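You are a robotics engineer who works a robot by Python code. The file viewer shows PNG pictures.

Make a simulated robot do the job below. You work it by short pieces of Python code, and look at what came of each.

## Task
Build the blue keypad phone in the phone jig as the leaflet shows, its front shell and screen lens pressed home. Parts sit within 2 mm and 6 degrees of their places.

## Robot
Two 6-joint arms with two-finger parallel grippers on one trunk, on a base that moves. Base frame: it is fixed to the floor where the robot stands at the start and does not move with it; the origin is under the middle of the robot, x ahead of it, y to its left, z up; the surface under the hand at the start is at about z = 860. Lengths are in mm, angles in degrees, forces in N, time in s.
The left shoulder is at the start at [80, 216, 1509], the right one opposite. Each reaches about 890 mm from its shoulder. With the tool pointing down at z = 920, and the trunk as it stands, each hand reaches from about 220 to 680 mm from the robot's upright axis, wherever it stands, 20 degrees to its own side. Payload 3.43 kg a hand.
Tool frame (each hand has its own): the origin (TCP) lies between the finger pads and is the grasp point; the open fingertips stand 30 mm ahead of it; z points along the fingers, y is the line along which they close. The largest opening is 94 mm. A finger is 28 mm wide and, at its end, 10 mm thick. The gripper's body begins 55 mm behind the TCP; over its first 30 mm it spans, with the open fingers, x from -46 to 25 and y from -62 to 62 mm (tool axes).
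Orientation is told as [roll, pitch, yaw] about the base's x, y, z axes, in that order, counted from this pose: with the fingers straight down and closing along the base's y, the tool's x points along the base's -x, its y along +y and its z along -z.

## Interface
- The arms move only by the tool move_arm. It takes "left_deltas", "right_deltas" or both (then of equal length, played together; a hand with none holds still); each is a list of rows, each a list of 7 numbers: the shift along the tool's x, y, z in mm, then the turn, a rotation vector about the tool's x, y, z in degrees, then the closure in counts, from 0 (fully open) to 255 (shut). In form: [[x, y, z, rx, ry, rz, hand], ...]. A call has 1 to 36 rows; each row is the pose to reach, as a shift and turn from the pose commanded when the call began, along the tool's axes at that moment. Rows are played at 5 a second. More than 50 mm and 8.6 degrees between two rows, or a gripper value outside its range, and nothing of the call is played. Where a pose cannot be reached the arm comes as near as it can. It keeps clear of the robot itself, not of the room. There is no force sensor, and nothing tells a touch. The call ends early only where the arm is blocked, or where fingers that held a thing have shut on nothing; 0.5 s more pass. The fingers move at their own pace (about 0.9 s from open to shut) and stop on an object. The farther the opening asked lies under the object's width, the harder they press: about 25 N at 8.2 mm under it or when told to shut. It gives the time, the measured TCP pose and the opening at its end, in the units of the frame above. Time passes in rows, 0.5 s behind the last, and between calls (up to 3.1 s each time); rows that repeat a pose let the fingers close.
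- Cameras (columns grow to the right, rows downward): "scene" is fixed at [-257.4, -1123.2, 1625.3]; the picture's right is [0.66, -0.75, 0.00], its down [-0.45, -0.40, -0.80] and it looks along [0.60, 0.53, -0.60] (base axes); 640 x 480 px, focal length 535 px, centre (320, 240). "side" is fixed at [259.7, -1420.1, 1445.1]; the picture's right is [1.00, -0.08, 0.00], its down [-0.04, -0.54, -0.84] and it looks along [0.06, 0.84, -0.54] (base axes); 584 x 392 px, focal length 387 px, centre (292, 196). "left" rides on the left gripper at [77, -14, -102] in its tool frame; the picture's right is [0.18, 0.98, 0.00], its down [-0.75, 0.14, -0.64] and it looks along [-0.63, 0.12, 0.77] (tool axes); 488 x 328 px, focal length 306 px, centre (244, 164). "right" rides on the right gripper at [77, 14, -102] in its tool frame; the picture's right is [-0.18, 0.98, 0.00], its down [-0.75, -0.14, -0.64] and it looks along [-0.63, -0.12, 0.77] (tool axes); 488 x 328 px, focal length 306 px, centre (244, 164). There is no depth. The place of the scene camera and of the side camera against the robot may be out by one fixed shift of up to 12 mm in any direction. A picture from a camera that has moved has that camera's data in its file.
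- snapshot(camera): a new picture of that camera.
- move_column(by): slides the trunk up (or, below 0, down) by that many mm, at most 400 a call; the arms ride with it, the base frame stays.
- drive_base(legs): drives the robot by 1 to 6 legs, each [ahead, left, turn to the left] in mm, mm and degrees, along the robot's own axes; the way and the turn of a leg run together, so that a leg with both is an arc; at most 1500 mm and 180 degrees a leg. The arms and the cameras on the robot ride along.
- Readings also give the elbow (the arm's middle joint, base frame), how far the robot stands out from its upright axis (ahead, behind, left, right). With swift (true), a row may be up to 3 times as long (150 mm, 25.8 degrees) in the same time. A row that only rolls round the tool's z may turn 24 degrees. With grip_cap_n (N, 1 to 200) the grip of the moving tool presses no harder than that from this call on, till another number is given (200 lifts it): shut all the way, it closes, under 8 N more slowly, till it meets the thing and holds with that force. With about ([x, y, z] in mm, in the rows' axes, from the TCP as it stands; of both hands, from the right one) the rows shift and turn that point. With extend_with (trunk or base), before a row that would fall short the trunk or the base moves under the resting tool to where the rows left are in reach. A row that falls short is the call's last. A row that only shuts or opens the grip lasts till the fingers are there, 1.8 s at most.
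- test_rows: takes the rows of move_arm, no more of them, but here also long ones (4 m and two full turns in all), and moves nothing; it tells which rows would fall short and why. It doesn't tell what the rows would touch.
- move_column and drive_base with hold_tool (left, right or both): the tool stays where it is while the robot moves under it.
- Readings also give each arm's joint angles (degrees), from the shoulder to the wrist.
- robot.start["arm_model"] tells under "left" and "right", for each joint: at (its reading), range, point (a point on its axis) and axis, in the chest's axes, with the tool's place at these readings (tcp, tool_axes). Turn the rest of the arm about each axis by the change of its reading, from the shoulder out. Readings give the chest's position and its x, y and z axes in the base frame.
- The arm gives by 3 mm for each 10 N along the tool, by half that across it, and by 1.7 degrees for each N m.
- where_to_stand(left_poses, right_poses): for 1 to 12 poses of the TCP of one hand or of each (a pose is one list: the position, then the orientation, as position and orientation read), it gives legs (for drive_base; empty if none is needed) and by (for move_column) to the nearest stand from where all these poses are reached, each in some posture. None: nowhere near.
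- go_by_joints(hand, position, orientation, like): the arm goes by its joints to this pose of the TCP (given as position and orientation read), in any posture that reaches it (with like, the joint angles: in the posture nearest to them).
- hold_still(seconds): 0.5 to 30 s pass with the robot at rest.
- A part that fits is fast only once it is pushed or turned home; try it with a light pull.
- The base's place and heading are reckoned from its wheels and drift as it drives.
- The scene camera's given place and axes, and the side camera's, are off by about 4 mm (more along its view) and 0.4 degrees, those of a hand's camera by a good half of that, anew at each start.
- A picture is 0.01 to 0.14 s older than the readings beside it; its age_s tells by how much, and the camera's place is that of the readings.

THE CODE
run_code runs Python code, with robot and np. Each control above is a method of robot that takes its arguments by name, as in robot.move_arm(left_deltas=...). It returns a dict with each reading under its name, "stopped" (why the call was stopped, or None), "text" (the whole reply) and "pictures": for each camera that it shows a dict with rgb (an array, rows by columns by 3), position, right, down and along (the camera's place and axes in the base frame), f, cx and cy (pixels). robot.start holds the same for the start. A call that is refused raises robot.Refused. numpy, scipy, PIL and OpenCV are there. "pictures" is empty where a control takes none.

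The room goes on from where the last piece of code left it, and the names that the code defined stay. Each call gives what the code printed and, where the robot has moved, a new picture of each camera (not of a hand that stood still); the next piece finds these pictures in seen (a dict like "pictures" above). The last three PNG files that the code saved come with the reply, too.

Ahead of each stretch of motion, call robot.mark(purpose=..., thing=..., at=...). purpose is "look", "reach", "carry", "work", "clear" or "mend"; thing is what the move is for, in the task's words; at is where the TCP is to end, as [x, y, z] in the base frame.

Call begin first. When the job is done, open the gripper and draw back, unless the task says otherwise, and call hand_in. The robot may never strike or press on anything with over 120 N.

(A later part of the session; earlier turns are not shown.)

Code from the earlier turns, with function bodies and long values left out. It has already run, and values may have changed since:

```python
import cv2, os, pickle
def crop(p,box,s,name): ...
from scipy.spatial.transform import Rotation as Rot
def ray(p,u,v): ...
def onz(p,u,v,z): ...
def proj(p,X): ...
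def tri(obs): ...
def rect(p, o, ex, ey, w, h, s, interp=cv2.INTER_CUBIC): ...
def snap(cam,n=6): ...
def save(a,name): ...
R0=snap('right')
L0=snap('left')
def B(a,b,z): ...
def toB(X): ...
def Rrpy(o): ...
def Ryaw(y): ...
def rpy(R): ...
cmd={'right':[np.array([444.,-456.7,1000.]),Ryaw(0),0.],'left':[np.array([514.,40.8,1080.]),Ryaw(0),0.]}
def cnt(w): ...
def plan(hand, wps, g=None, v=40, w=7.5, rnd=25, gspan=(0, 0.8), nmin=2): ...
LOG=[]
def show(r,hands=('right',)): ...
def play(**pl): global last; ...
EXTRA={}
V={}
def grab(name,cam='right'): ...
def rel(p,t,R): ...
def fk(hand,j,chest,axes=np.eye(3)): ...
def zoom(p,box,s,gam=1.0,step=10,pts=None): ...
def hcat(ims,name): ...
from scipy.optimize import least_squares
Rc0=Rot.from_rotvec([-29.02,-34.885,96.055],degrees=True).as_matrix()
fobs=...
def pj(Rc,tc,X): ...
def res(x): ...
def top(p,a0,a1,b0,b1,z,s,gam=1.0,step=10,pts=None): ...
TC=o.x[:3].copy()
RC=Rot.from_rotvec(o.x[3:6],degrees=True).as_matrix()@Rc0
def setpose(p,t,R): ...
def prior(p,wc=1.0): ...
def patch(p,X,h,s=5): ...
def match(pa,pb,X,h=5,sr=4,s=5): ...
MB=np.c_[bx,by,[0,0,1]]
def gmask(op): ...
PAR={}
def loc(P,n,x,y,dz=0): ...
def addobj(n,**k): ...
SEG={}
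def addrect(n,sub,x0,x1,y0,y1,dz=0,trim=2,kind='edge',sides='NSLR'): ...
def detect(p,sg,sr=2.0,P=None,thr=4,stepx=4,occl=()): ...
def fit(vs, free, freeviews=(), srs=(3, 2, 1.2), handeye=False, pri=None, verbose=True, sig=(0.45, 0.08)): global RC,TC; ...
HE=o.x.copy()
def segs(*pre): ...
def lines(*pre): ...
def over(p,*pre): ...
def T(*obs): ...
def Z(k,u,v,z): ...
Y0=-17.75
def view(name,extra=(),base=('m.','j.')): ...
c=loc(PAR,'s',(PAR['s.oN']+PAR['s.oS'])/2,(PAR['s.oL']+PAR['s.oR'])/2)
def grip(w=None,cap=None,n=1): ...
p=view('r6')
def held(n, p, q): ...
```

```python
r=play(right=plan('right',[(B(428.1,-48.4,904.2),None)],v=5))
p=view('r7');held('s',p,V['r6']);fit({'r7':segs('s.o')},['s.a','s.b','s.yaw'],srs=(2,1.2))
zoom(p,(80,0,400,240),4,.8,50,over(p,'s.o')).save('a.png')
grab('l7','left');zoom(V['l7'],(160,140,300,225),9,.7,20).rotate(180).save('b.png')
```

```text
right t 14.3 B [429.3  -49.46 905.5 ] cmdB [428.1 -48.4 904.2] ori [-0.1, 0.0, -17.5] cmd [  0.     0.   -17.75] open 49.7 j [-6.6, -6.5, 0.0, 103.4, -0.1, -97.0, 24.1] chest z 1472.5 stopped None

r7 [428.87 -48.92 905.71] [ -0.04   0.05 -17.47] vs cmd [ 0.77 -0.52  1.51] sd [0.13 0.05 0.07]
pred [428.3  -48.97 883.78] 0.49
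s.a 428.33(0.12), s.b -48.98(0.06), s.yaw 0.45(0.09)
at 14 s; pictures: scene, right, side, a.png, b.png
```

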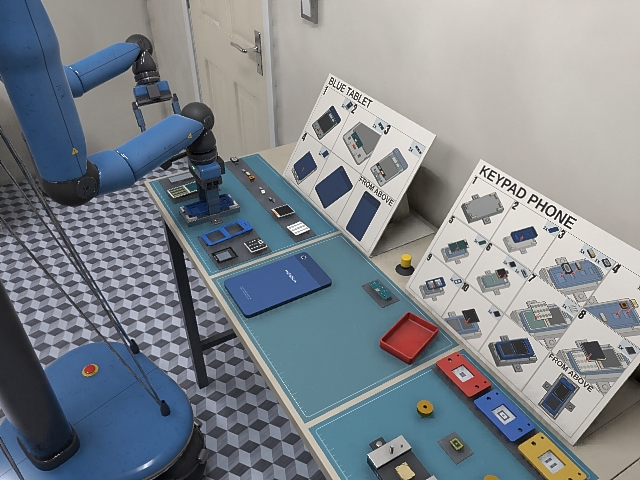

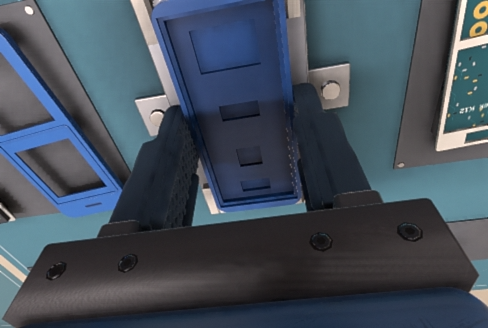

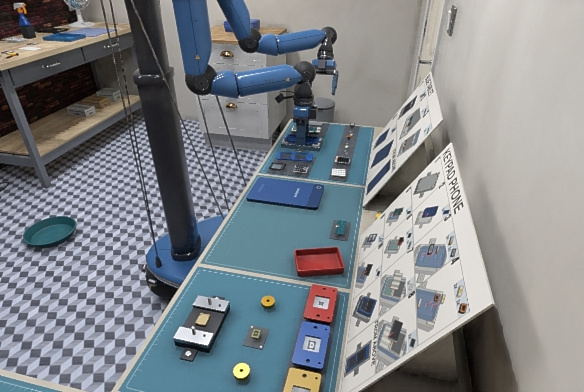

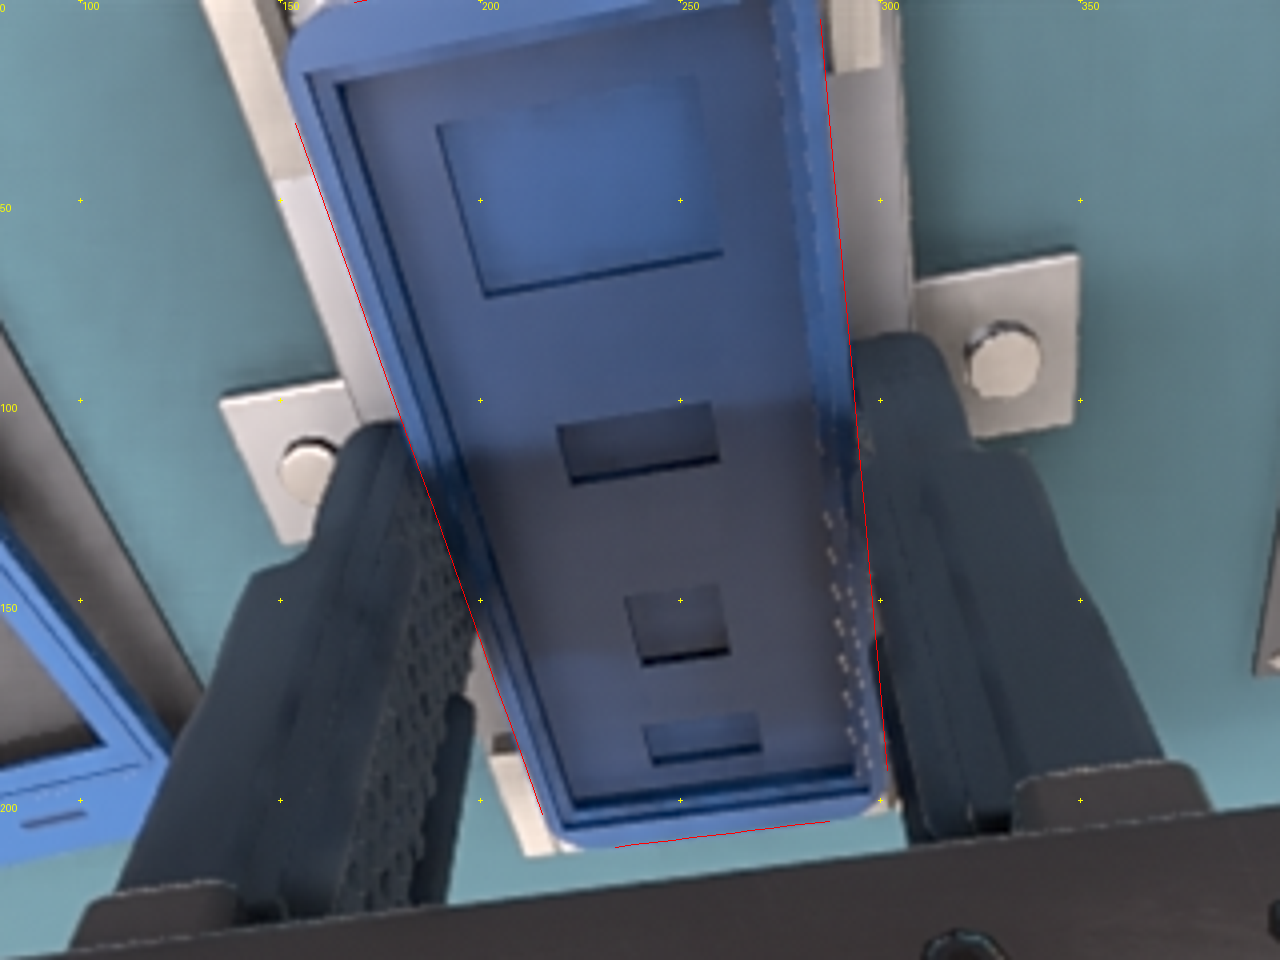

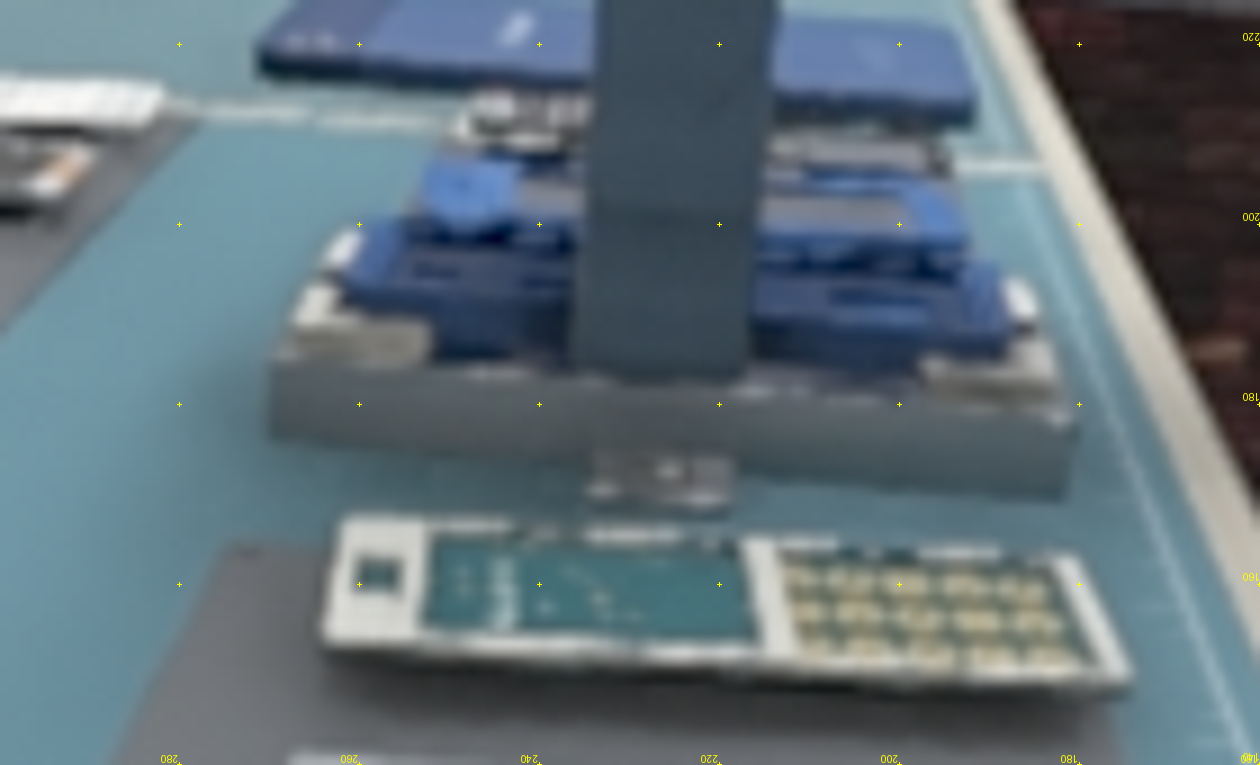

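```python
r=play(right=plan('right',[(B(427.9,-48.5,901.7),None)],v=5))
p=view('r8');held('s',p,V['r7']);fit({'r8':segs('s.o')},['s.a','s.b','s.yaw'],srs=(2,1.2))
for c,l in LOG:
    t,R=fk('right',l['right_joint angles'],[0,0,l['chest position'][2]]);print((toB(t)-toB(c['right'][0])).round(2),l['chest position'],l['trunk travel left (down, up)'],l['left_position'])
```

```text
right t 14.8 B [429.33 -49.56 905.5 ] cmdB [427.9 -48.5 901.7] ori [0.0, 0.0, -17.5] cmd [  0.     0.   -17.75] open 49.7 j [-6.6, -6.5, 0.0, 103.4, 0.0, -96.9, 24.1] chest z 1472.7 stopped None

r8 [428.88 -48.96 905.63] [  0.05   0.   -17.48] vs cmd [ 0.98 -0.46  3.93] sd [0.14 0.05 0.07]
pred [428.35 -48.98 883.69] 0.44
s.a 428.41(0.12), s.b -48.97(0.06), s.yaw 0.43(0.09)
[ 0.78 -0.6   1.03] [1.4, -0.3, 1474.2] [-805.0, 35.0] [504.4, 160.8, 965.4]
[ 1.26 -0.63  2.08] [1.5, -0.1, 1474.2] [-805.0, 35.0] [504.4, 160.7, 965.3]
[ 0.13 -0.49  1.39] [1.5, -0.1, 1474.2] [-805.0, 35.0] [504.4, 160.7, 965.3]
[ 0.25 -0.53  0.77] [1.4, -0.3, 1474.2] [-805.0, 35.0] [504.3, 160.6, 965.4]
[-0.01 -0.29  0.77] [1.4, -0.2, 1474.2] [-805.0, 35.0] [504.4, 160.7, 965.4]
[-0.4  -1.1  -1.41] [-0.1, -0.0, 1473.6] [-805.0, 35.0] [504.5, 160.8, 965.3]
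[ 1.04 -0.99  0.76] [-0.9, -0.1, 1472.5] [-805.0, 35.0] [504.0, 160.5, 965.7]
[ 1.41 -0.42  3.45] [-1.4, -0.3, 1472.7] [-805.0, 35.0] [502.3, 160.0, 965.6]
at 15 s; pictures: scene, side
```

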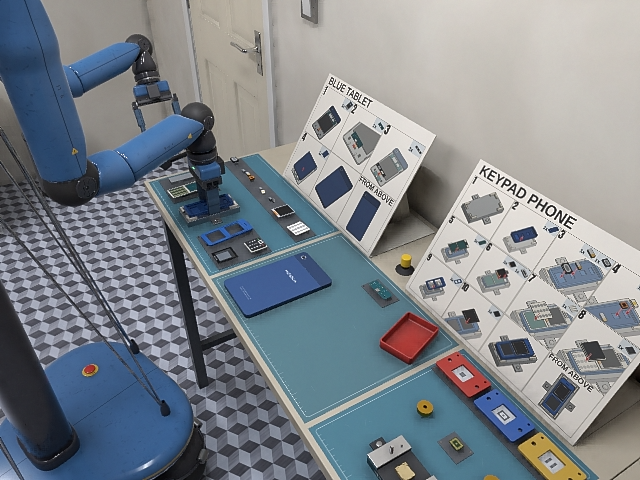

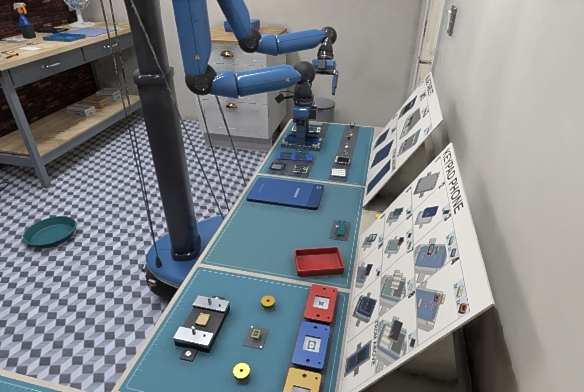

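```python
robot.mark(purpose='clear',thing='back shell',at=B(428,-49,935).round().tolist())
r=play(right=plan('right',[(B(428.1,-48.6,905.3),None)],g=cnt(60),v=5,nmin=3))
p=view('r9');fit({'r9':segs('s.o','s.p')},['s.a','s.b','s.z','s.yaw'],srs=(2,1.2))
zoom(p,(80,0,400,240),4,.8,50,over(p,'s.o','s.p')).save('a.png')
```

```text
right t 15.6 B [429.05 -49.02 905.5 ] cmdB [428.1 -48.6 905.3] ori [0.0, 0.0, -17.5] cmd [  0.     0.   -17.75] open 60.0 j [-6.7, -6.6, 0.0, 103.5, 0.0, -97.0, 24.2] chest z 1472.3 stopped None

r9 [428.69 -48.61 905.73] [  0.05   0.   -17.49] vs cmd [ 0.59 -0.01  0.43] sd [0.16 0.08 0.08]
s.a 428.31(0.07), s.b -49.13(0.04), s.z 882.26(0.12), s.yaw 0.33(0.06)
at 16 s; pictures: scene, right, side, a.png
```

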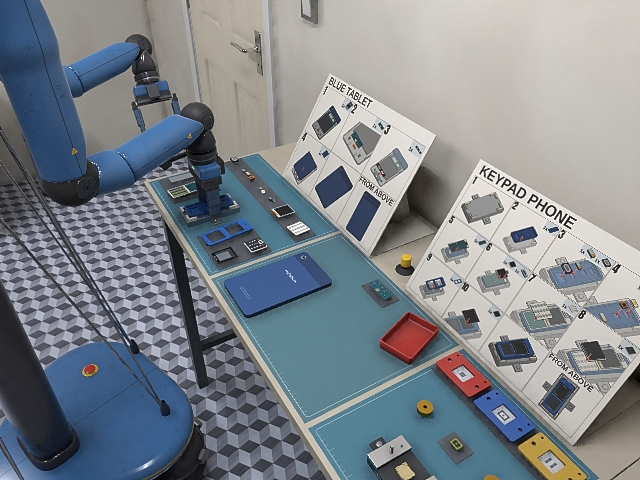

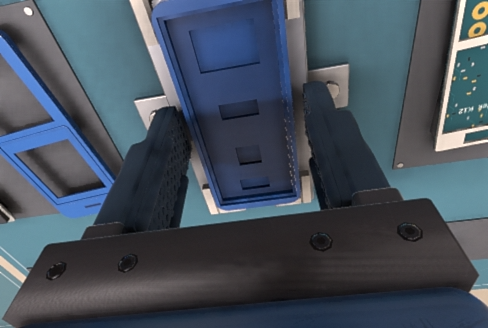

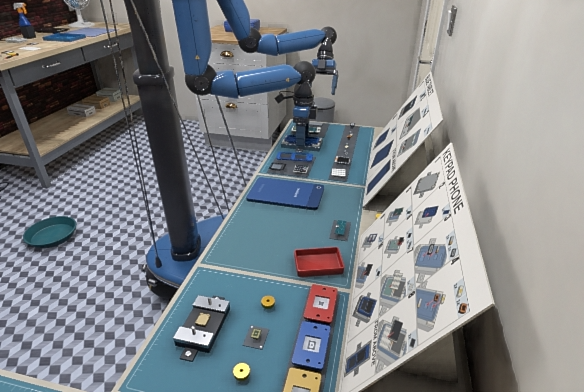

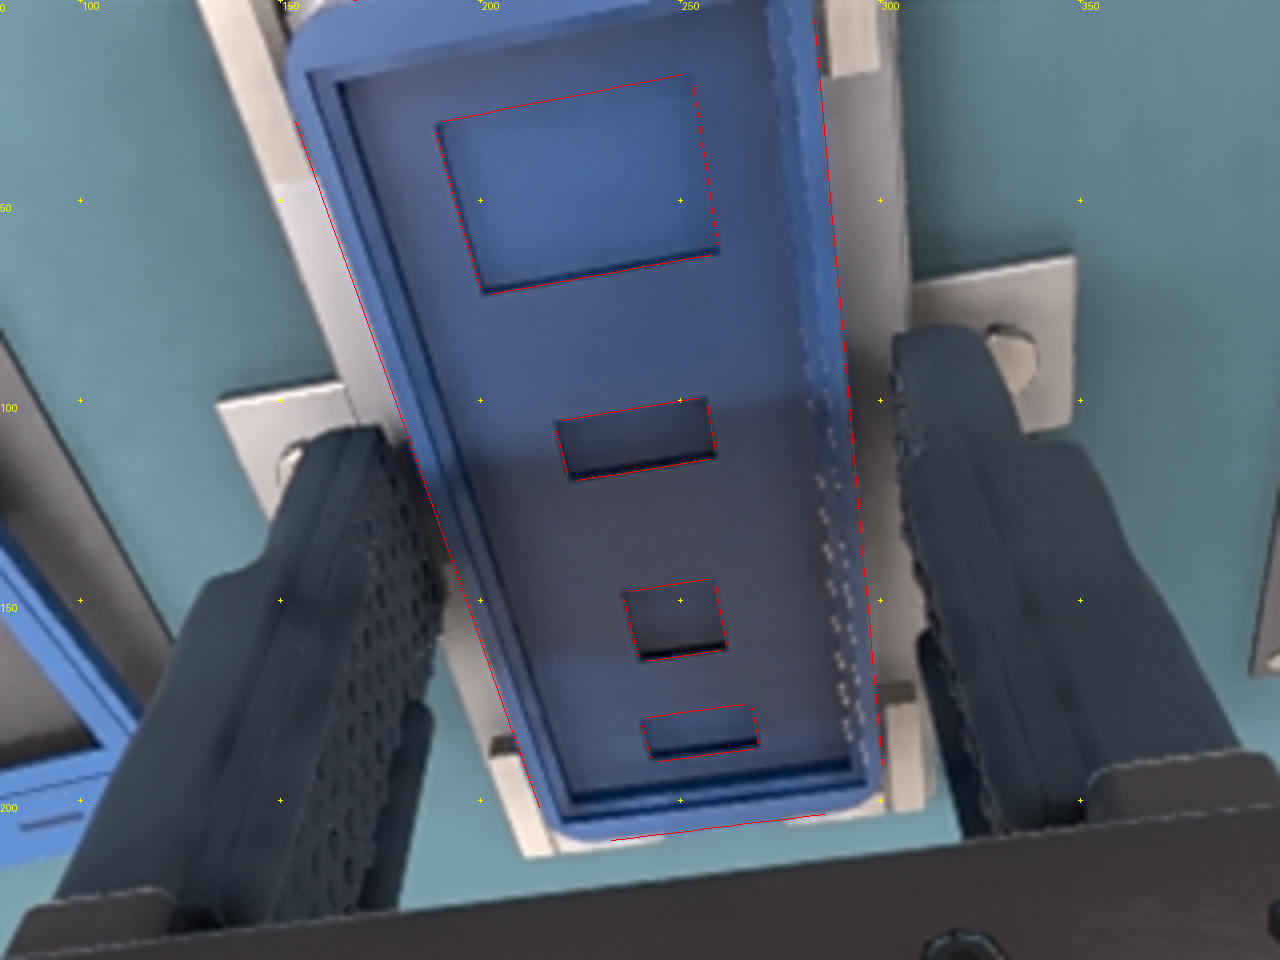

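```python
# left camera pose from the landmarks (dummy tool pose that gives the same camera)
def asright(p):
    M=Rot.from_matrix(np.c_[p['right'],p['down'],p['along']]).as_matrix();R=M@RC.T;t=np.array(p['position'])-R@TC
    p['prior']=(t,R);setpose(p,t,R);p['mask']=cv2.dilate(gmask(94)[:,::-1].copy(),np.ones((13,13),np.uint8))
for k in ['l1','l3','l7']: asright(V[k])
grab('l9','left');asright(V['l9'])
keep={k:PAR[k] for k in ['s.a','s.b','s.z','s.yaw']}
addobj('s',a=427.33,b=140.73,z=876.3,yaw=.22)
lm=segs('m.tlL','m.tlN','m.tlS','m.wL','m.wS','m.stS','m.stN','j.pL')
zoom(V['l3'],(130,90,350,245),6,.7,20,over(V['l3'],'m.t','m.w','m.s','j.p','s.o')).save('a.png')
PAR.update(keep)
hcat([zoom(V['r9'],(145,98,200,190),10,.5),zoom(V['r9'],(290,72,345,164),10,.5)],'b.png')
S9=snap('scene');D9=snap('side')
hcat([zoom(S9,(125,75,190,135),10,.7),zoom(D9,(298,55,348,105),12,.7)],'c.png')
```

```text
at 16 s; pictures: a.png, b.png, c.png
```

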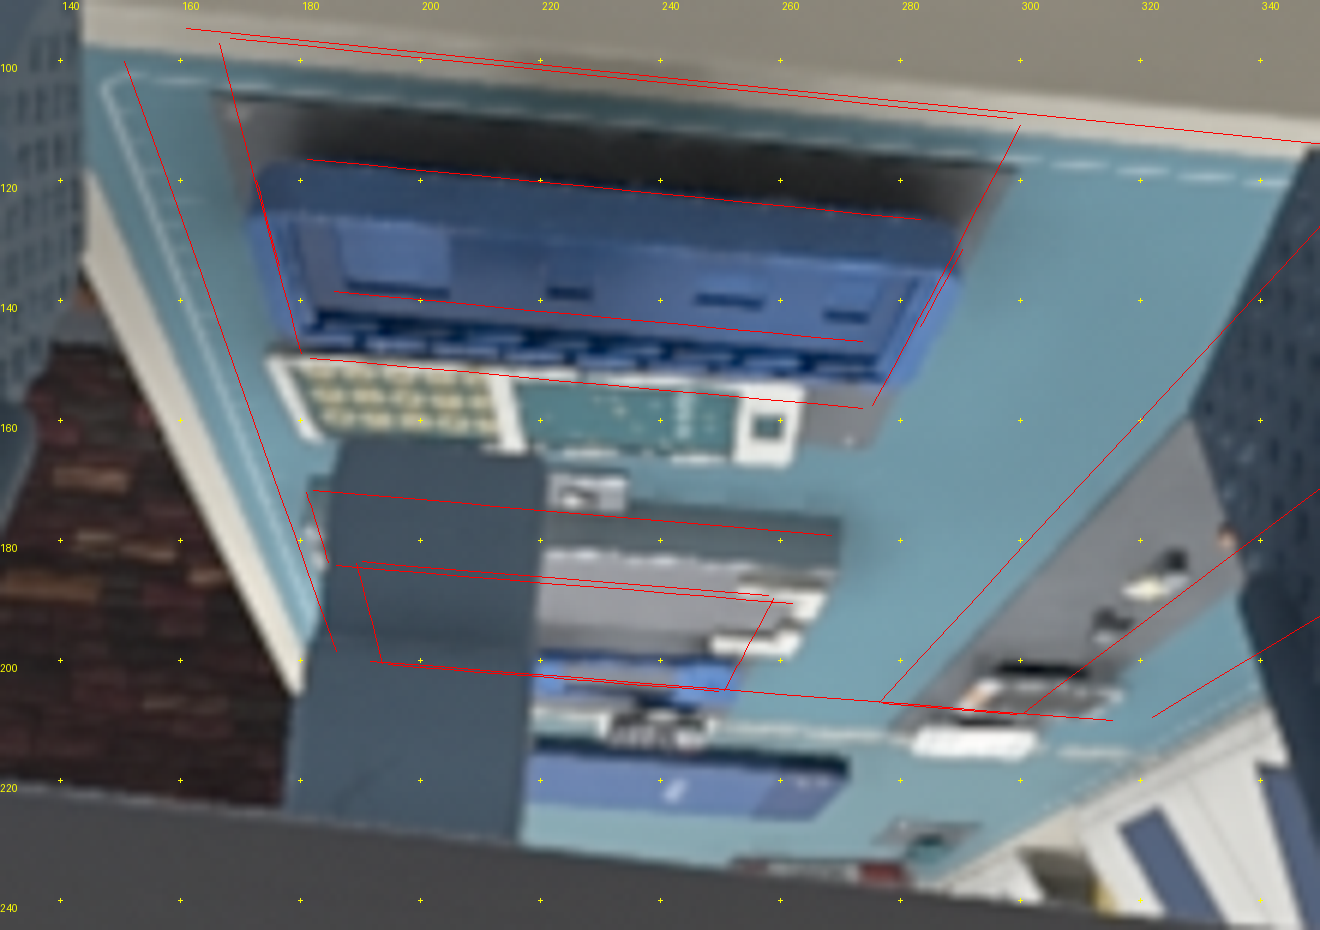

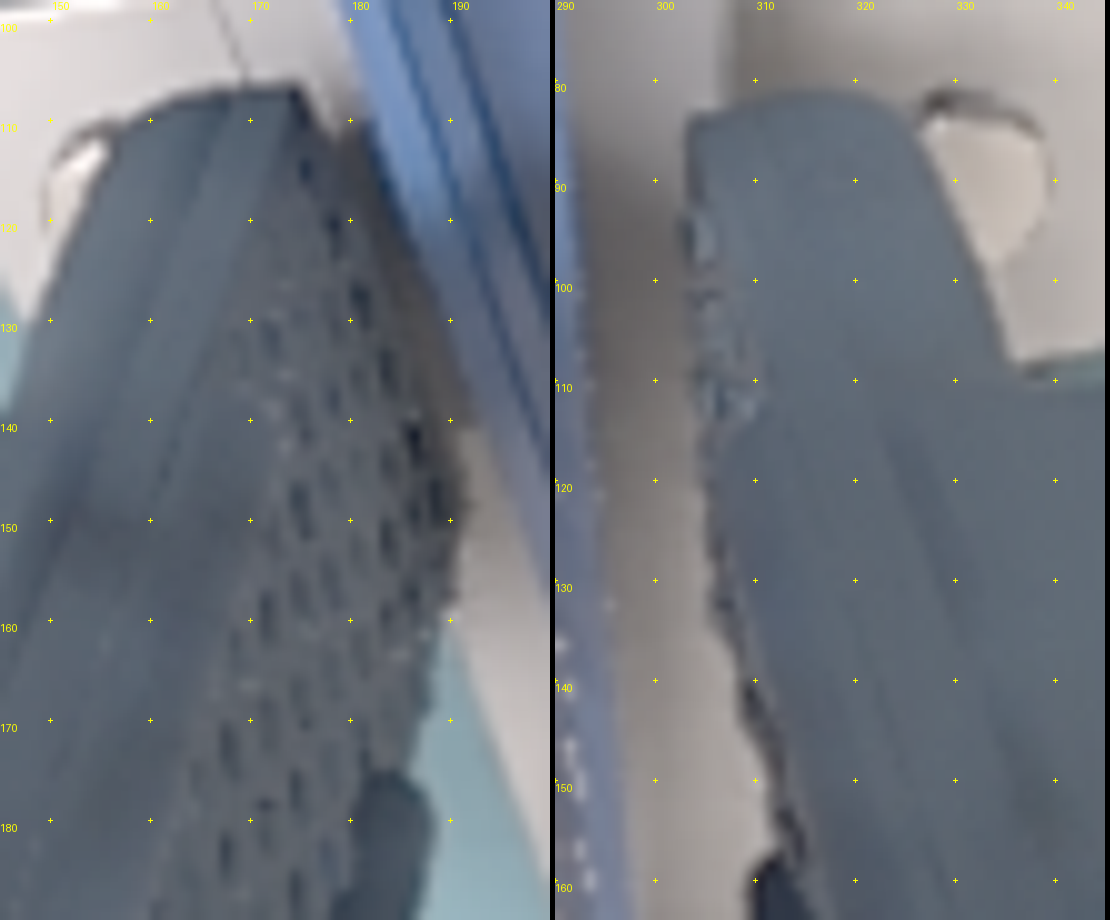

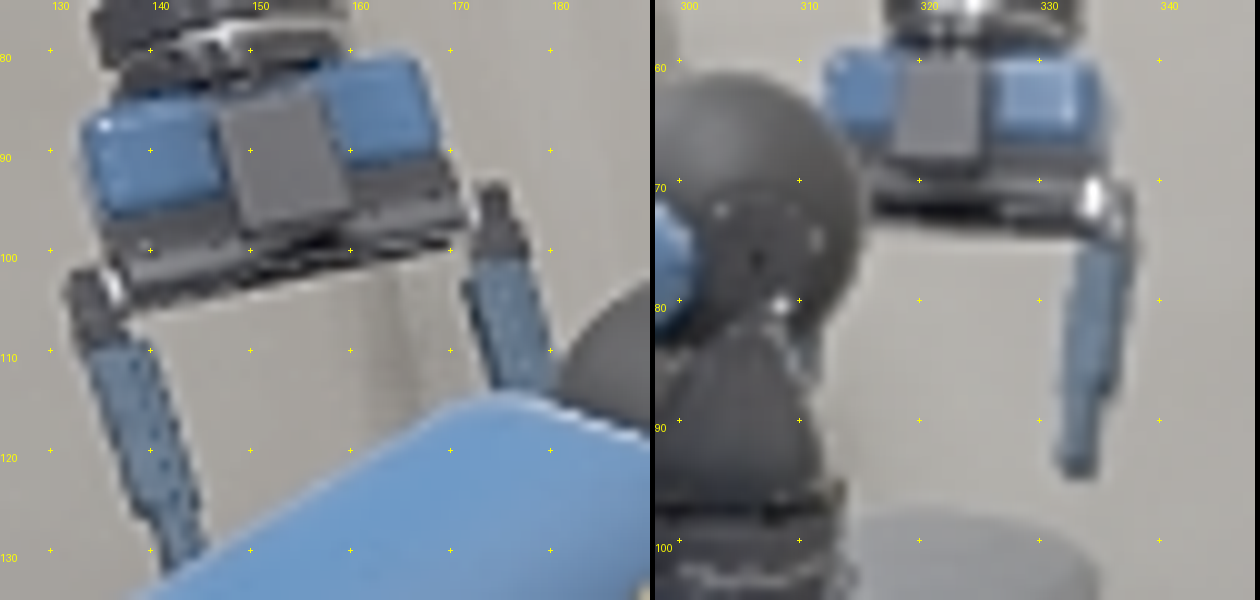

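```python
def pnp(k,pairs):
    p=V[k]
    def f(x):
        setpose(p,p['prior'][0]+x[:3],Rot.from_rotvec(x[3:],degrees=True).as_matrix()@p['prior'][1])
        return np.r_[np.concatenate([(proj(p,MB@X)-uv)/.4 for X,uv in pairs]),x[:3]/5,x[3:]/.4]
    o=least_squares(f,np.zeros(6));f(o.x);print(o.x.round(2),o.fun.round(1));p['prior']=(p['t'],p['Rt'])
P=PAR
pnp('l3',[(loc(P,'m',P['m.tlS'],P['m.tlL'],0),(165,104.7)),(loc(P,'m',P['m.tlN'],P['m.tlL'],0),(300,118)),(loc(P,'m',P['m.tlN'],P['m.tlR'],.6),(275.7,165)),(loc(P,'j',67.5,33.74),(270,185.3)),(loc(P,'j',67.5,33.74,-15.3),(270.3,176))])
fit({'l3':segs('m.tlN','m.tlS','m.wL','m.wS','m.stS','m.stN')},[],['l3'],srs=(2,1.2),sig=(2,.2))
p=V['l3'];q=V['r3']
def ontoolplane(p,q,u,v,y):
    o,d=ray(p,u,v);o=q['Rt'].T@(o-q['t']);d=q['Rt'].T@d;return (o+d*(y-o[1])/d[1]).round(2)
for uv in [(190,162.7),(217,165.3),(185,170),(221,172),(182.5,195.8),(218.5,198)]: print(ontoolplane(p,q,*uv,44.5))
zoom(p,(170,150,240,215),14,.7,10,[proj(p,q['t']+np.array([[-13.5,45,10],[-13.5,45,30],[13.5,45,30],[13.5,45,10]])@q['Rt'].T)]).save('a.png')
fo2=fobs+[(1,-30,174.8,106.0),(1,30,302.8,83.3)]
def res2(x): return np.concatenate([(pj(RC,x[:3],[s*x[3],y+np.sign(y)*x[4],30])-[u,v])/.35 for s,y,u,v in fo2])
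o=least_squares(res2,[75,15,-102,13,0]);print(o.x.round(2),o.fun.round(1),np.sqrt(np.diag(np.linalg.inv(o.jac.T@o.jac))).round(2))
hcat([zoom(L0,(100,65,160,165),10,.5),zoom(L0,(315,105,375,205),10,.5)],'b.png')
```

```text
[ 1.39  1.06 -8.36  0.17 -0.01 -0.3 ] [ 0.2  0.   0.3 -0.  -1.2 -0.6  0.2  0.5  0.3 -0.1  0.3  0.2 -1.7  0.4
 -0.  -0.8]

l3 [429.94 306.92 959.39] [ -9.55 -28.23 -88.78] vs cmd [-0.06 -3.08 -5.61] sd [0.39 0.43 0.42]
[ 9.4  44.5  32.12]
[-12.17  44.5   31.9 ]
[12.55 44.5  25.64]
[-15.83  44.5   26.53]
[11.85 44.5   4.71]
[-15.69  44.5    5.23]
[  80.67   15.94 -103.4    13.8     1.09] [-0.2  0.1  0.1  2.2 -0.5  0.5 -0.4 -0.  -0.4 -0.4  0.4 -0.2  1.3 -2.
  0.5 -1.5 -0.6  1.4] [0.65 0.14 1.07 0.13 0.33]
at 16 s; pictures: a.png, b.png
```

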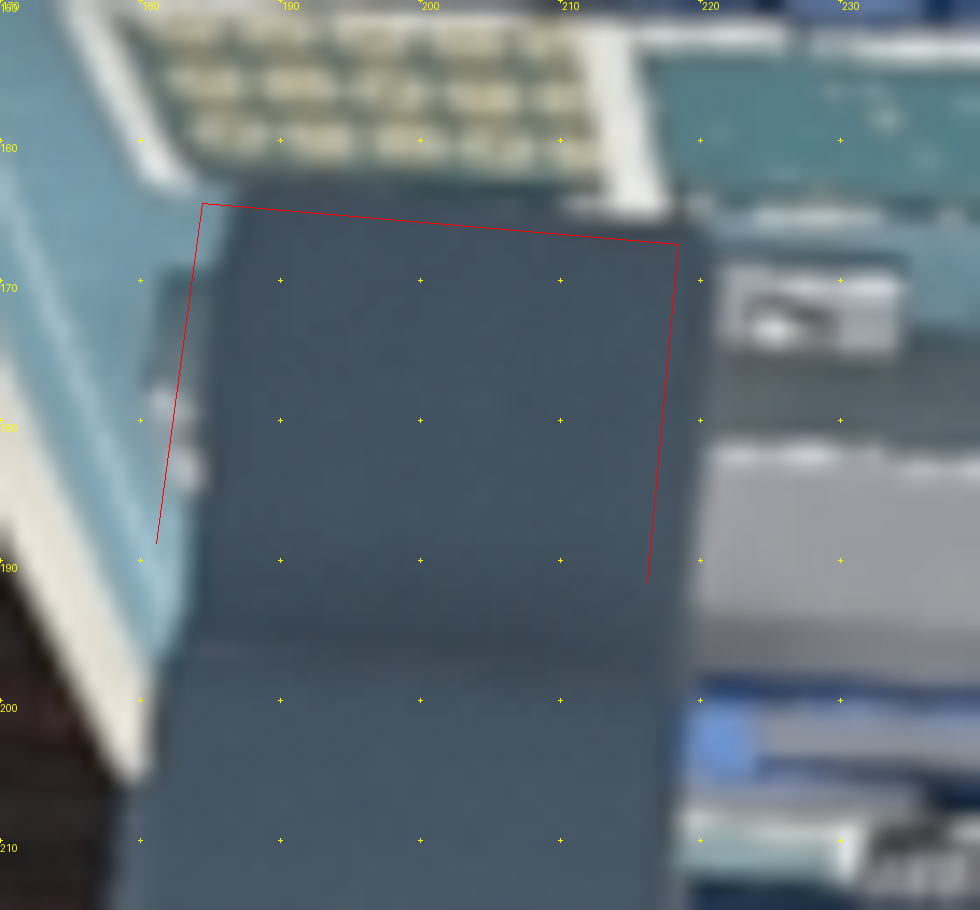

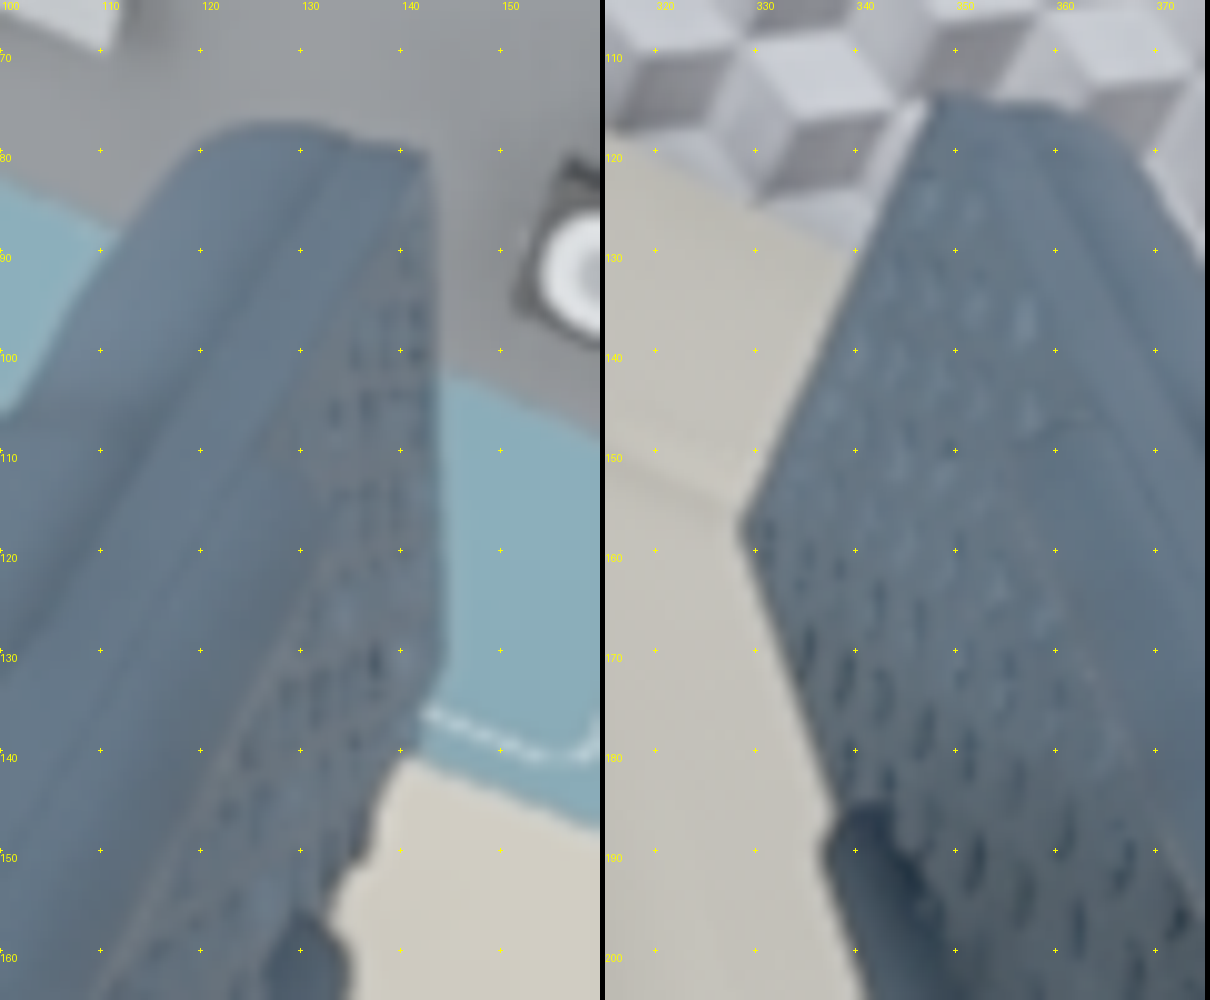

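```python
def res(x):
    Rc=Rot.from_rotvec(x[3:6],degrees=True).as_matrix()@Rc0
    return np.r_[np.concatenate([(pj(Rc,x[:3],[s*x[6],y+np.sign(y)*x[7],30])-[u,v])/.35 for s,y,u,v in fo2]),x[3:6]/.25,(x[2]+103.4)/.1]
TCn=np.array([80.67,15.94,-103.4]);d=TCn-TC;TC=TCn;HE[:3]=TCn;HE[6:]=[13.8,1.09]
for n in 'mjs': addobj(n,a=PAR[n+'.a']-d[0],b=PAR[n+'.b']+d[1],z=PAR[n+'.z']-d[2])
for k in V:
    if k[0]=='r': setpose(V[k],V[k]['t'],V[k]['Rt']);V[k].pop('mask',None)
def gmask(op):
    m=np.zeros((328,488),np.uint8)
    for sg in (1,-1):
        for (x,y1,z0,z1) in [(14.3,10.5,5,30),(14.5,17,-60,7),(18,32,-62,-45)]:
            X=np.array([[a,sg*(op/2+b),c] for a in (-x,x) for b in (0,y1) for c in (z0,z1)])
            cv2.fillConvexPoly(m,cv2.convexHull(pj(RC,TC,X).round().astype(np.int32)),1)
    cv2.fillPoly(m,[np.array([[0,300],[44,243],[430,196],[488,275],[488,328],[0,328]])],1)
    return cv2.dilate(m,np.ones((7,7),np.uint8))
print({k:round(PAR[k],2) for k in ['m.z','j.a','j.b','j.z','s.a','s.b','s.z']})
robot.mark(purpose='reach',thing='speaker',at=B(583,150,902).round().tolist())
r=play(right=plan('right',[(B(428.1,-48.6,945),None),(B(535,70,950),None)],v=38,rnd=25))
p=view('r10')
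zoom(p,(0,0,488,260),3,.9,50,over(p,'m.')).save('a.png')
```

```text
{'m.z': 860.32, 'j.a': 426.21, 'j.b': -48.75, 'j.z': 875.59, 's.a': 426.47, 's.b': -48.74, 's.z': 885.3}
right t 17.6 B [536.23  68.66 949.5 ] cmdB [535.  70. 950.] ori [-0.1, 0.1, -17.5] cmd [  0.     0.   -17.75] open 60.1 j [-14.3, 18.0, 0.0, 81.2, 0.0, -99.2, 31.8] chest z 1473.0 stopped None

r10 [536.    69.31 948.66] [ -0.03   0.05 -17.53] vs cmd [ 1.   -0.69 -1.34] sd [0.15 0.14 0.11]
at 18 s; pictures: scene, right, side, a.png
```

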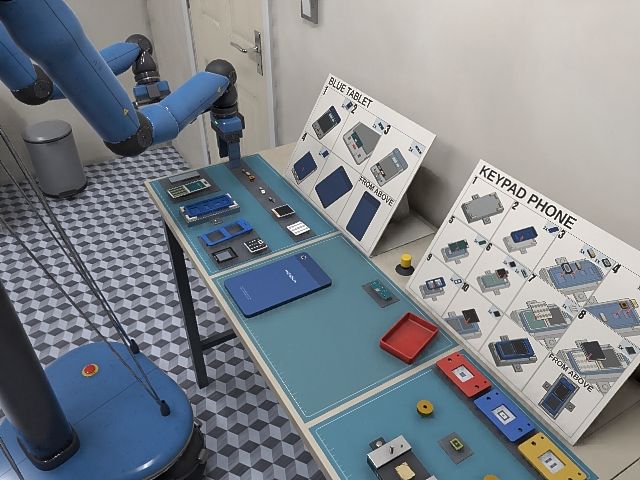

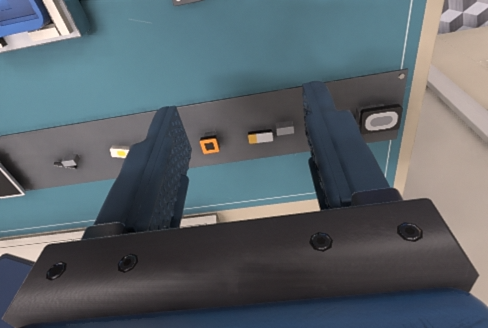

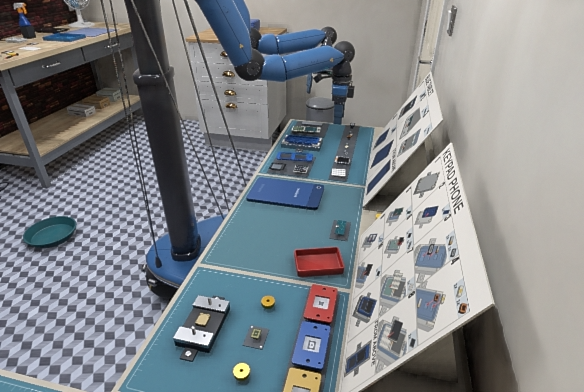

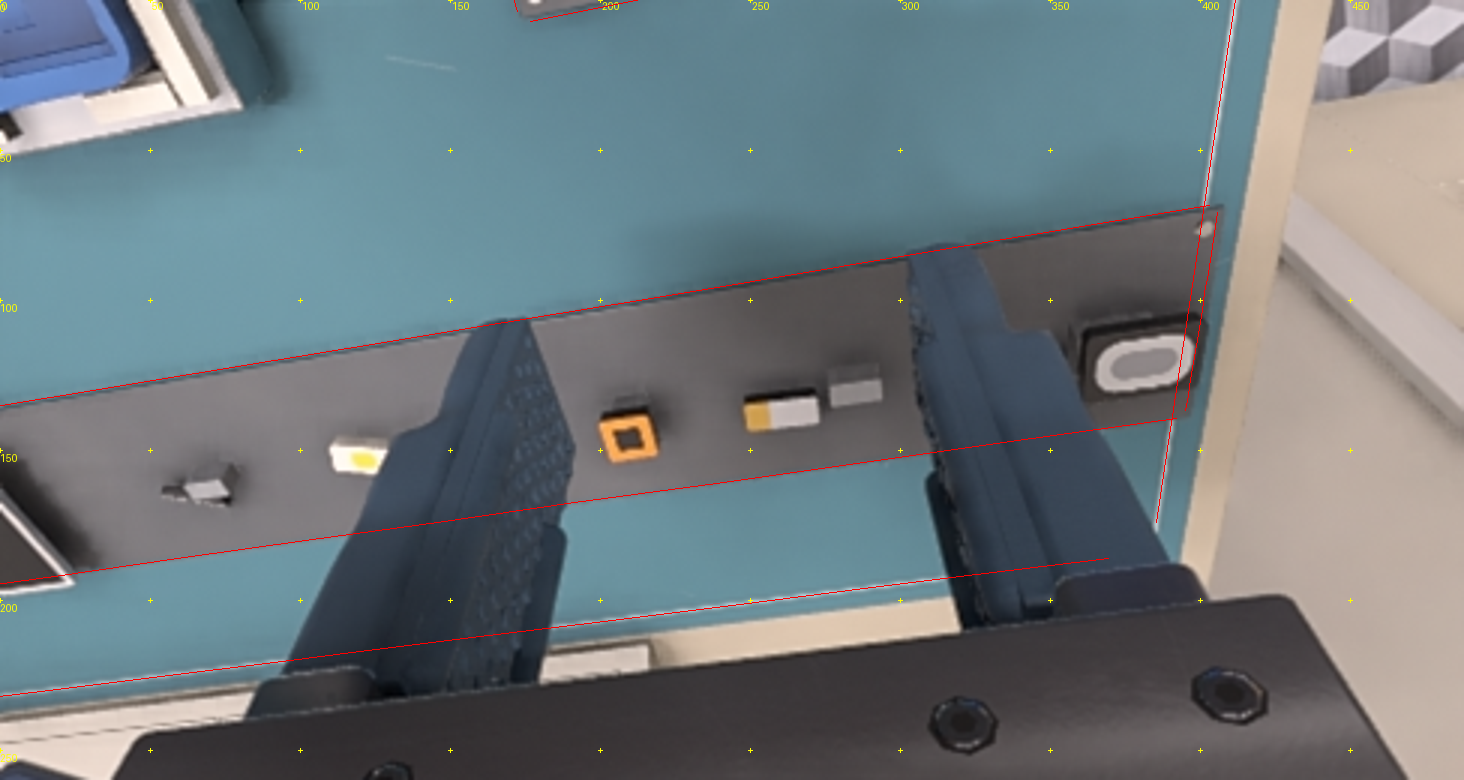

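```python
SEG['j.pN']=(lambda P:(loc(P,'j',P['j.pN'],-8),loc(P,'j',P['j.pN'],8)),'edge')
PAR['m.wN']+=1.5;PAR['m.stL']=171.3
prior(V['r10'])
vs={v:segs('m.','j.') for v in ['r0','r1','r2','r3','r4','r9','r10']}
vs['r9']=segs('m.','j.pL','j.pR','j.cb')
fr=['m.z','m.yaw','m.tick','j.z','j.yaw','j.pS','j.pN','j.pL','j.pR','j.h','j.oa','j.ob','j.a','j.b']+['m.'+a+b for a in ['tl','tr','st','w'] for b in 'NSLR']
fit(vs,fr,list(vs),srs=(2.5,1.2),handeye=True,verbose=2)
p=V['r10']
hcat([zoom(p,(45,135,140,180),8,.8),zoom(R0,(462,90,488,120),12,.8)],'a.png')
zoom(p,(190,110,305,165),12,.8).save('b.png')
zoom(p,(345,90,415,145),14,.7).save('c.png')
```

```text
m.z 860.52(0.29), m.yaw 0.25(0.05), m.tick -123.38(0.47), j.z 875.82(0.29), j.yaw 0.24(0.07), j.pS -67.74(0.11), j.pN 67.52(0.12), j.pL 33.81(0.07), j.pR -33.61(0.08), j.h 5.46(0.10), j.oa 64.47(0.08), j.ob 31.49(0.05), j.a 426.14(0.22), j.b -48.97(0.20), m.tlN 493.14(0.27), m.tlS 362.51(0.22), m.tlL 166.99(0.49), m.tlR 34.26(0.47), m.trN 493.65(0.27), m.trS 362.47(0.23), m.trL -130.89(0.48), m.trR -271.48(0.55), m.stN 611.38(0.36), m.stS 554.32(0.28), m.stL 171.99(0.52), m.stR -270.12(0.57), m.wN 659.50(0.44), m.wS 345.74(0.22), m.wL 167.61(0.50), m.wR -270.68(0.55)
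r0 [ 563.7  -297.03 1000.08] [-0.05  0.   -0.01] vs cmd [0.3  0.11 0.08] sd [0.34 0.33 0.39]
r1 [ 400.46 -180.08  964.52] [  0.21  -0.02 -18.11] vs cmd [ 0.46 -0.08 -0.48] sd [0.25 0.25 0.29]
r2 [400.66 -10.31 965.59] [-9.000e-02 -1.000e-02 -1.805e+01] vs cmd [ 0.66 -0.31  0.59] sd [0.22 0.2  0.21]
r3 [404.97 149.49 955.51] [ -0.07   0.03 -18.07] vs cmd [-0.03 -0.51  0.51] sd [0.26 0.23 0.25]
r4 [427.51 140.8  898.79] [ -0.1   -0.03 -18.05] vs cmd [ 0.31 -0.   -0.21] sd [0.24 0.23 0.24]
r9 [428.48 -48.7  905.72] [-1.00e-02  2.00e-02 -1.75e+01] vs cmd [ 0.38 -0.1   0.42] sd [0.24 0.19 0.23]
r10 [536.3   69.02 948.84] [ -0.04   0.1  -17.49] vs cmd [ 1.3  -0.98 -1.16] sd [0.24 0.24 0.23]
HE [ 8.079e+01  1.585e+01 -1.034e+02  7.000e-02 -1.000e-02 -4.000e-02
  1.381e+01  1.100e+00] [0.23 0.16 0.1  0.04 0.07 0.06 0.08 0.07]
r0 m.stN n56 -0.16~0.10; r0 m.stS n79 0.04~0.12; r0 m.stR n26 -0.02~0.04; r0 m.wN n50 0.07~0.11; r0 m.wR n58 0.01~0.04; r1 m.trN n39 0.03~0.16; r1 m.trS n31 0.04~0.03; r1 m.trL n51 0.10~0.17; r1 m.trR n30 -0.03~0.07; r1 m.stS n86 -0.10~0.07; r1 m.wR n36 -0.01~0.02; r1 j.pL n4 0.07~0.10; r1 j.pR n27 0.05~0.04; r1 j.ca11 n6 -0.01~0.04; r1 j.cb11 n9 -0.09~0.02; r2 m.tlN n27 -0.34~0.07; r2 m.tlR n58 -0.22~0.19; r2 m.trN n26 -0.07~0.24; r2 m.trS n18 -0.04~0.04; r2 m.trL n29 -0.15~0.02; r2 m.stS n110 -0.21~0.07; r2 m.wS n21 0.01~0.01; r2 m.wL n21 -0.01~0.02; r2 m.wR n22 -0.00~0.02; r2 m.k-3 n3 -0.09~0.00; r2 m.k-2 n3 -0.01~0.01; r2 m.k-1 n3 -0.00~0.00; r2 m.k0 n3 0.05~0.00; r2 m.k1 n3 0.06~0.00; r2 j.pS n30 -0.01~0.04; r2 j.pL n65 0.03~0.06; r2 j.pR n44 0.26~0.28; r2 j.ca11 n6 0.06~0.08; r2 j.cb11 n9 0.04~0.02; r2 j.ca1-1 n6 -0.08~0.03; r2 j.cb1-1 n9 0.13~0.03; r2 j.ca-11 n6 0.03~0.03; r2 j.cb-11 n9 -0.05~0.08; r2 j.ca-1-1 n6 0.02~0.03; r2 j.cb-1-1 n9 0.08~0.04;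 r2 j.pN n8 0.29~0.05; r3 m.tlN n38 0.02~0.11; r3 m.tlS n26 0.00~0.04; r3 m.tlL n59 0.09~0.12; r3 m.tlR n33 0.01~0.06; r3 m.stS n12 -0.03~0.02; r3 m.wS n9 -0.01~0.00; r3 m.wL n91 -0.03~0.06; r3 m.k14 n3 -0.09~0.01; r3 m.k15 n3 0.12~0.01; r3 m.k16 n3 -0.03~0.02; r3 j.pL n46 -0.10~0.07; r3 j.pR n3 0.33~0.08; r3 j.ca11 n6 0.00~0.03; r3 j.cb11 n9 -0.10~0.03; r3 j.ca1-1 n6 0.01~0.06; r3 j.pN n5 0.02~0.03; r4 m.tlN n37 -0.08~0.12; r4 m.tlS n4 0.01~0.02; r4 m.tlL n50 -0.10~0.13; r4 m.tlR n37 0.31~0.05; r4 m.wL n64 0.02~0.06; r4 j.pL n10 -0.24~0.02; r4 j.ca11 n3 0.02~0.14; r4 j.cb11 n6 0.03~0.05; r9 m.tlN n24 0.06~0.06; r9 m.tlR n31 0.00~0.04; r9 m.trN n21 -0.04~0.07; r9 m.trL n41 0.05~0.02; r9 m.wR n4 0.03~0.01; r9 j.pL n17 -0.05~0.11; r9 j.pR n38 -0.23~0.06; r9 j.cb11 n9 0.28~0.08; r9 j.cb1-1 n9 -0.10~0.02; r9 j.cb-1-1 n7 -0.06~0.06; r10 m.stN n89 0.14~0.07; r10 m.stS n114 0.11~0.06; r10 m.stL n26 -0.02~0.20; r10 m.wN n95 -0.07~0.11; r10 m.wL n37 0.02~0.07; r10 j.pL n7 0.48~0.15; r10 j.ca11 n6 -0.07~0.04; r10 j.cb11 n6 -0.15~0.03; r10 j.pN n8 -0.10~0.04
at 18 s; pictures: a.png, b.png, c.png
```

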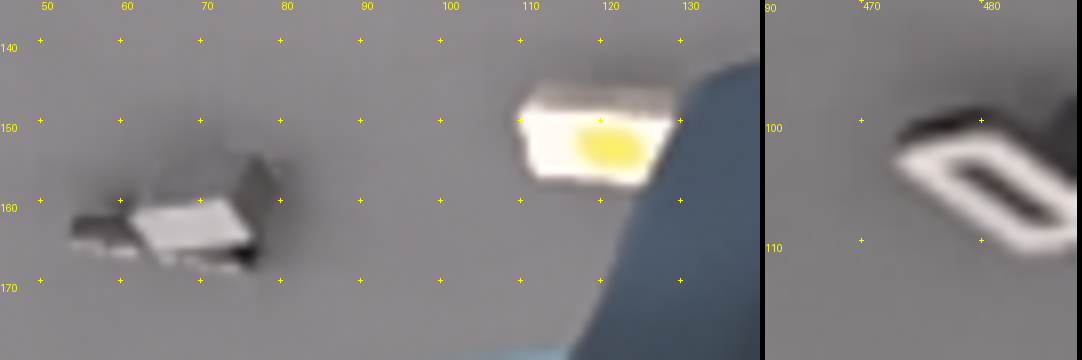

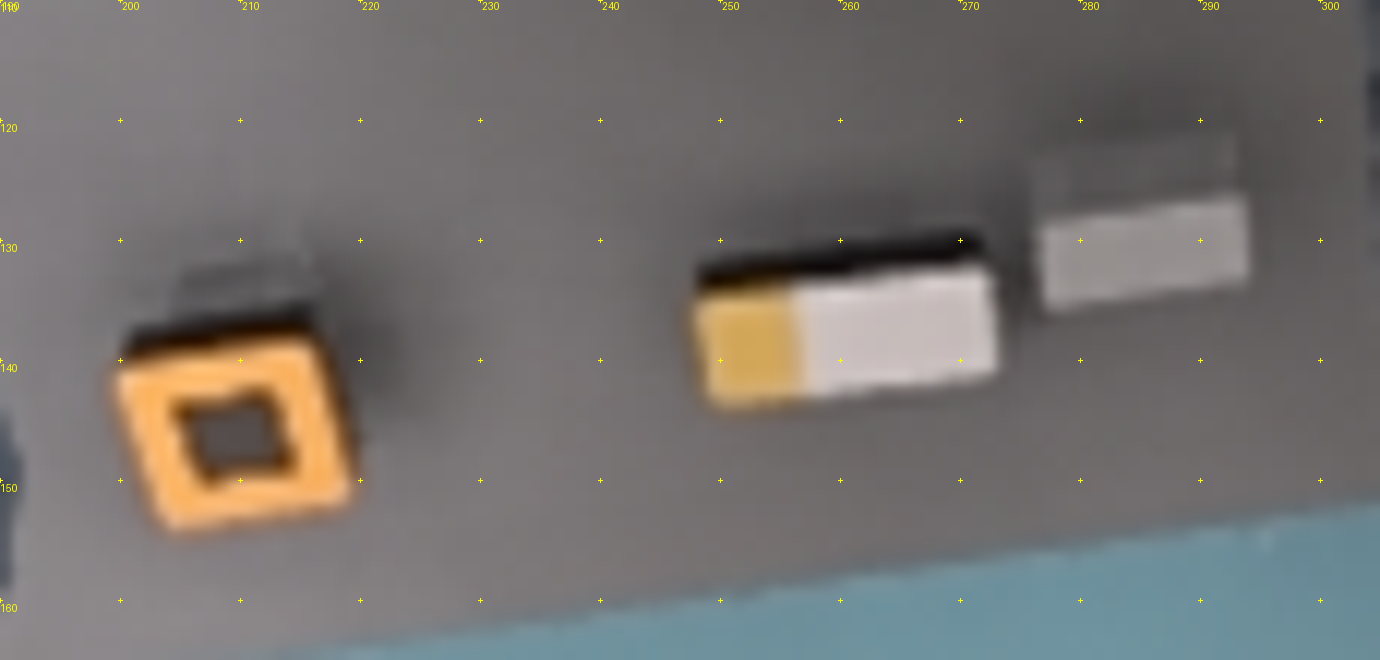

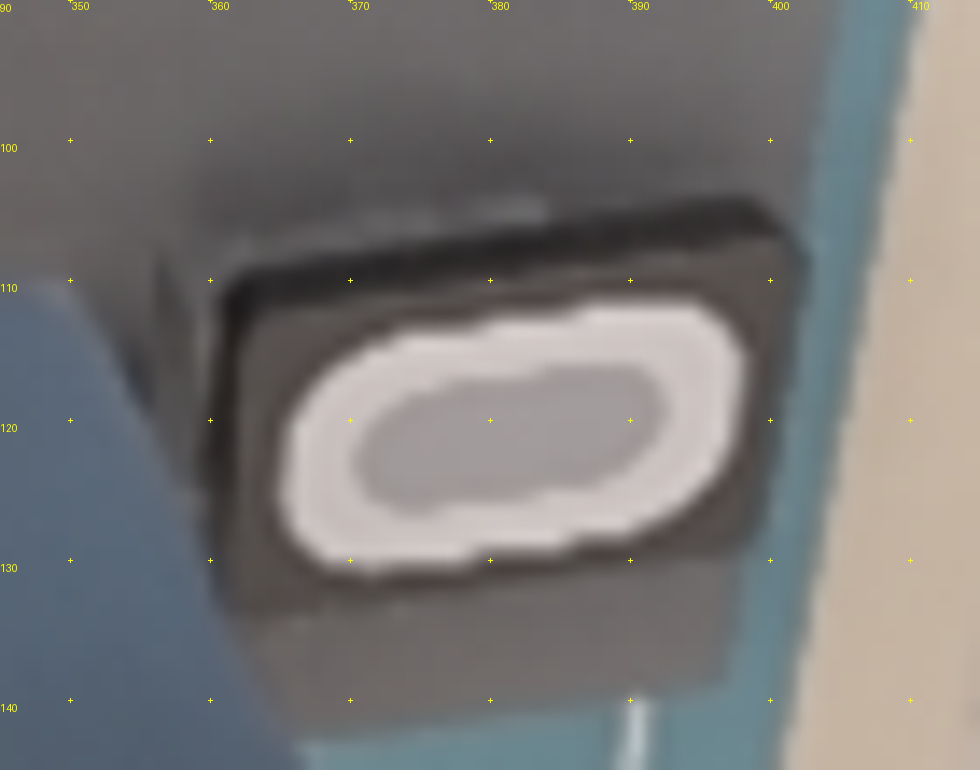

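```python
V['l0']=L0;asright(L0);P=PAR
pnp('l0',[(loc(P,'m',P['m.stS'],P['m.stL'],.6),(1151/6,442/6)),(loc(P,'m',P['m.stN'],P['m.stL'],.6),(1042/6,686/6))])
fit({'l0':segs('m.st','m.wL','m.wN','m.tlN')},[],['l0'],srs=(4,2,1.2),sig=(4,.2),verbose=2)
print('spk');T(('r10',381.3,121.4),('l0',986/6,565/6))
print('cam');T(('r10',209.5,146.3),('l0',274/6,245/6))
print('motor');T(('r10',260.5,138.2),('l0',525/6,361/6))
print('post');T(('r10',285.4,131.2),('l0',632/6,389/6))
print('ear');T(('r10',53.6,165.3),('r0',472.7,103.2))
top(V['r10'],560,610,0,165,872,8.5,.8).save('a.png')
top(V['r10'],560,610,-130,-30,864,12,.8).save('b.png')
top(V['l0'],560,610,0,165,872,8.5,.8).save('c.png')
```

```text
[-2.93 -0.22 -3.24  0.02  0.14 -0.03] [-0.1  0.1  0.1 -0.2 -0.6 -0.  -0.6  0.1  0.3 -0.1]

Traceback (most recent call last):
  File "code26", line 4, in <module>
    fit({'l0':segs('m.st','m.wL','m.wN','m.tlN')},[],['l0'],srs=(4,2,1.2),sig=(4,.2),verbose=2)
    ~~~^^^^^^^^^^^^^^^^^^^^^^^^^^^^^^^^^^^^^^^^^^^^^^^^^^^^^^^^^^^^^^^^^^^^^^^^^^^^^^^^^^^^^^^^
  File "code13", line 77, in fit
    for i,v in enumerate(freeviews):print(v,toB(V[v]['t']).round(2),rpy(V[v]['Rt']).round(2),'vs cmd',(toB(V[v]['t'])-toB(V[v]['cmd'][0])).round(2),'sd',sd[len(free)+6*i:len(free)+6*i+3].round(2))
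                                                                                                                          ~~~~^^^^^^^
KeyError: 'cmd'
at 18 s; pictures: none, as the robot has not moved
```

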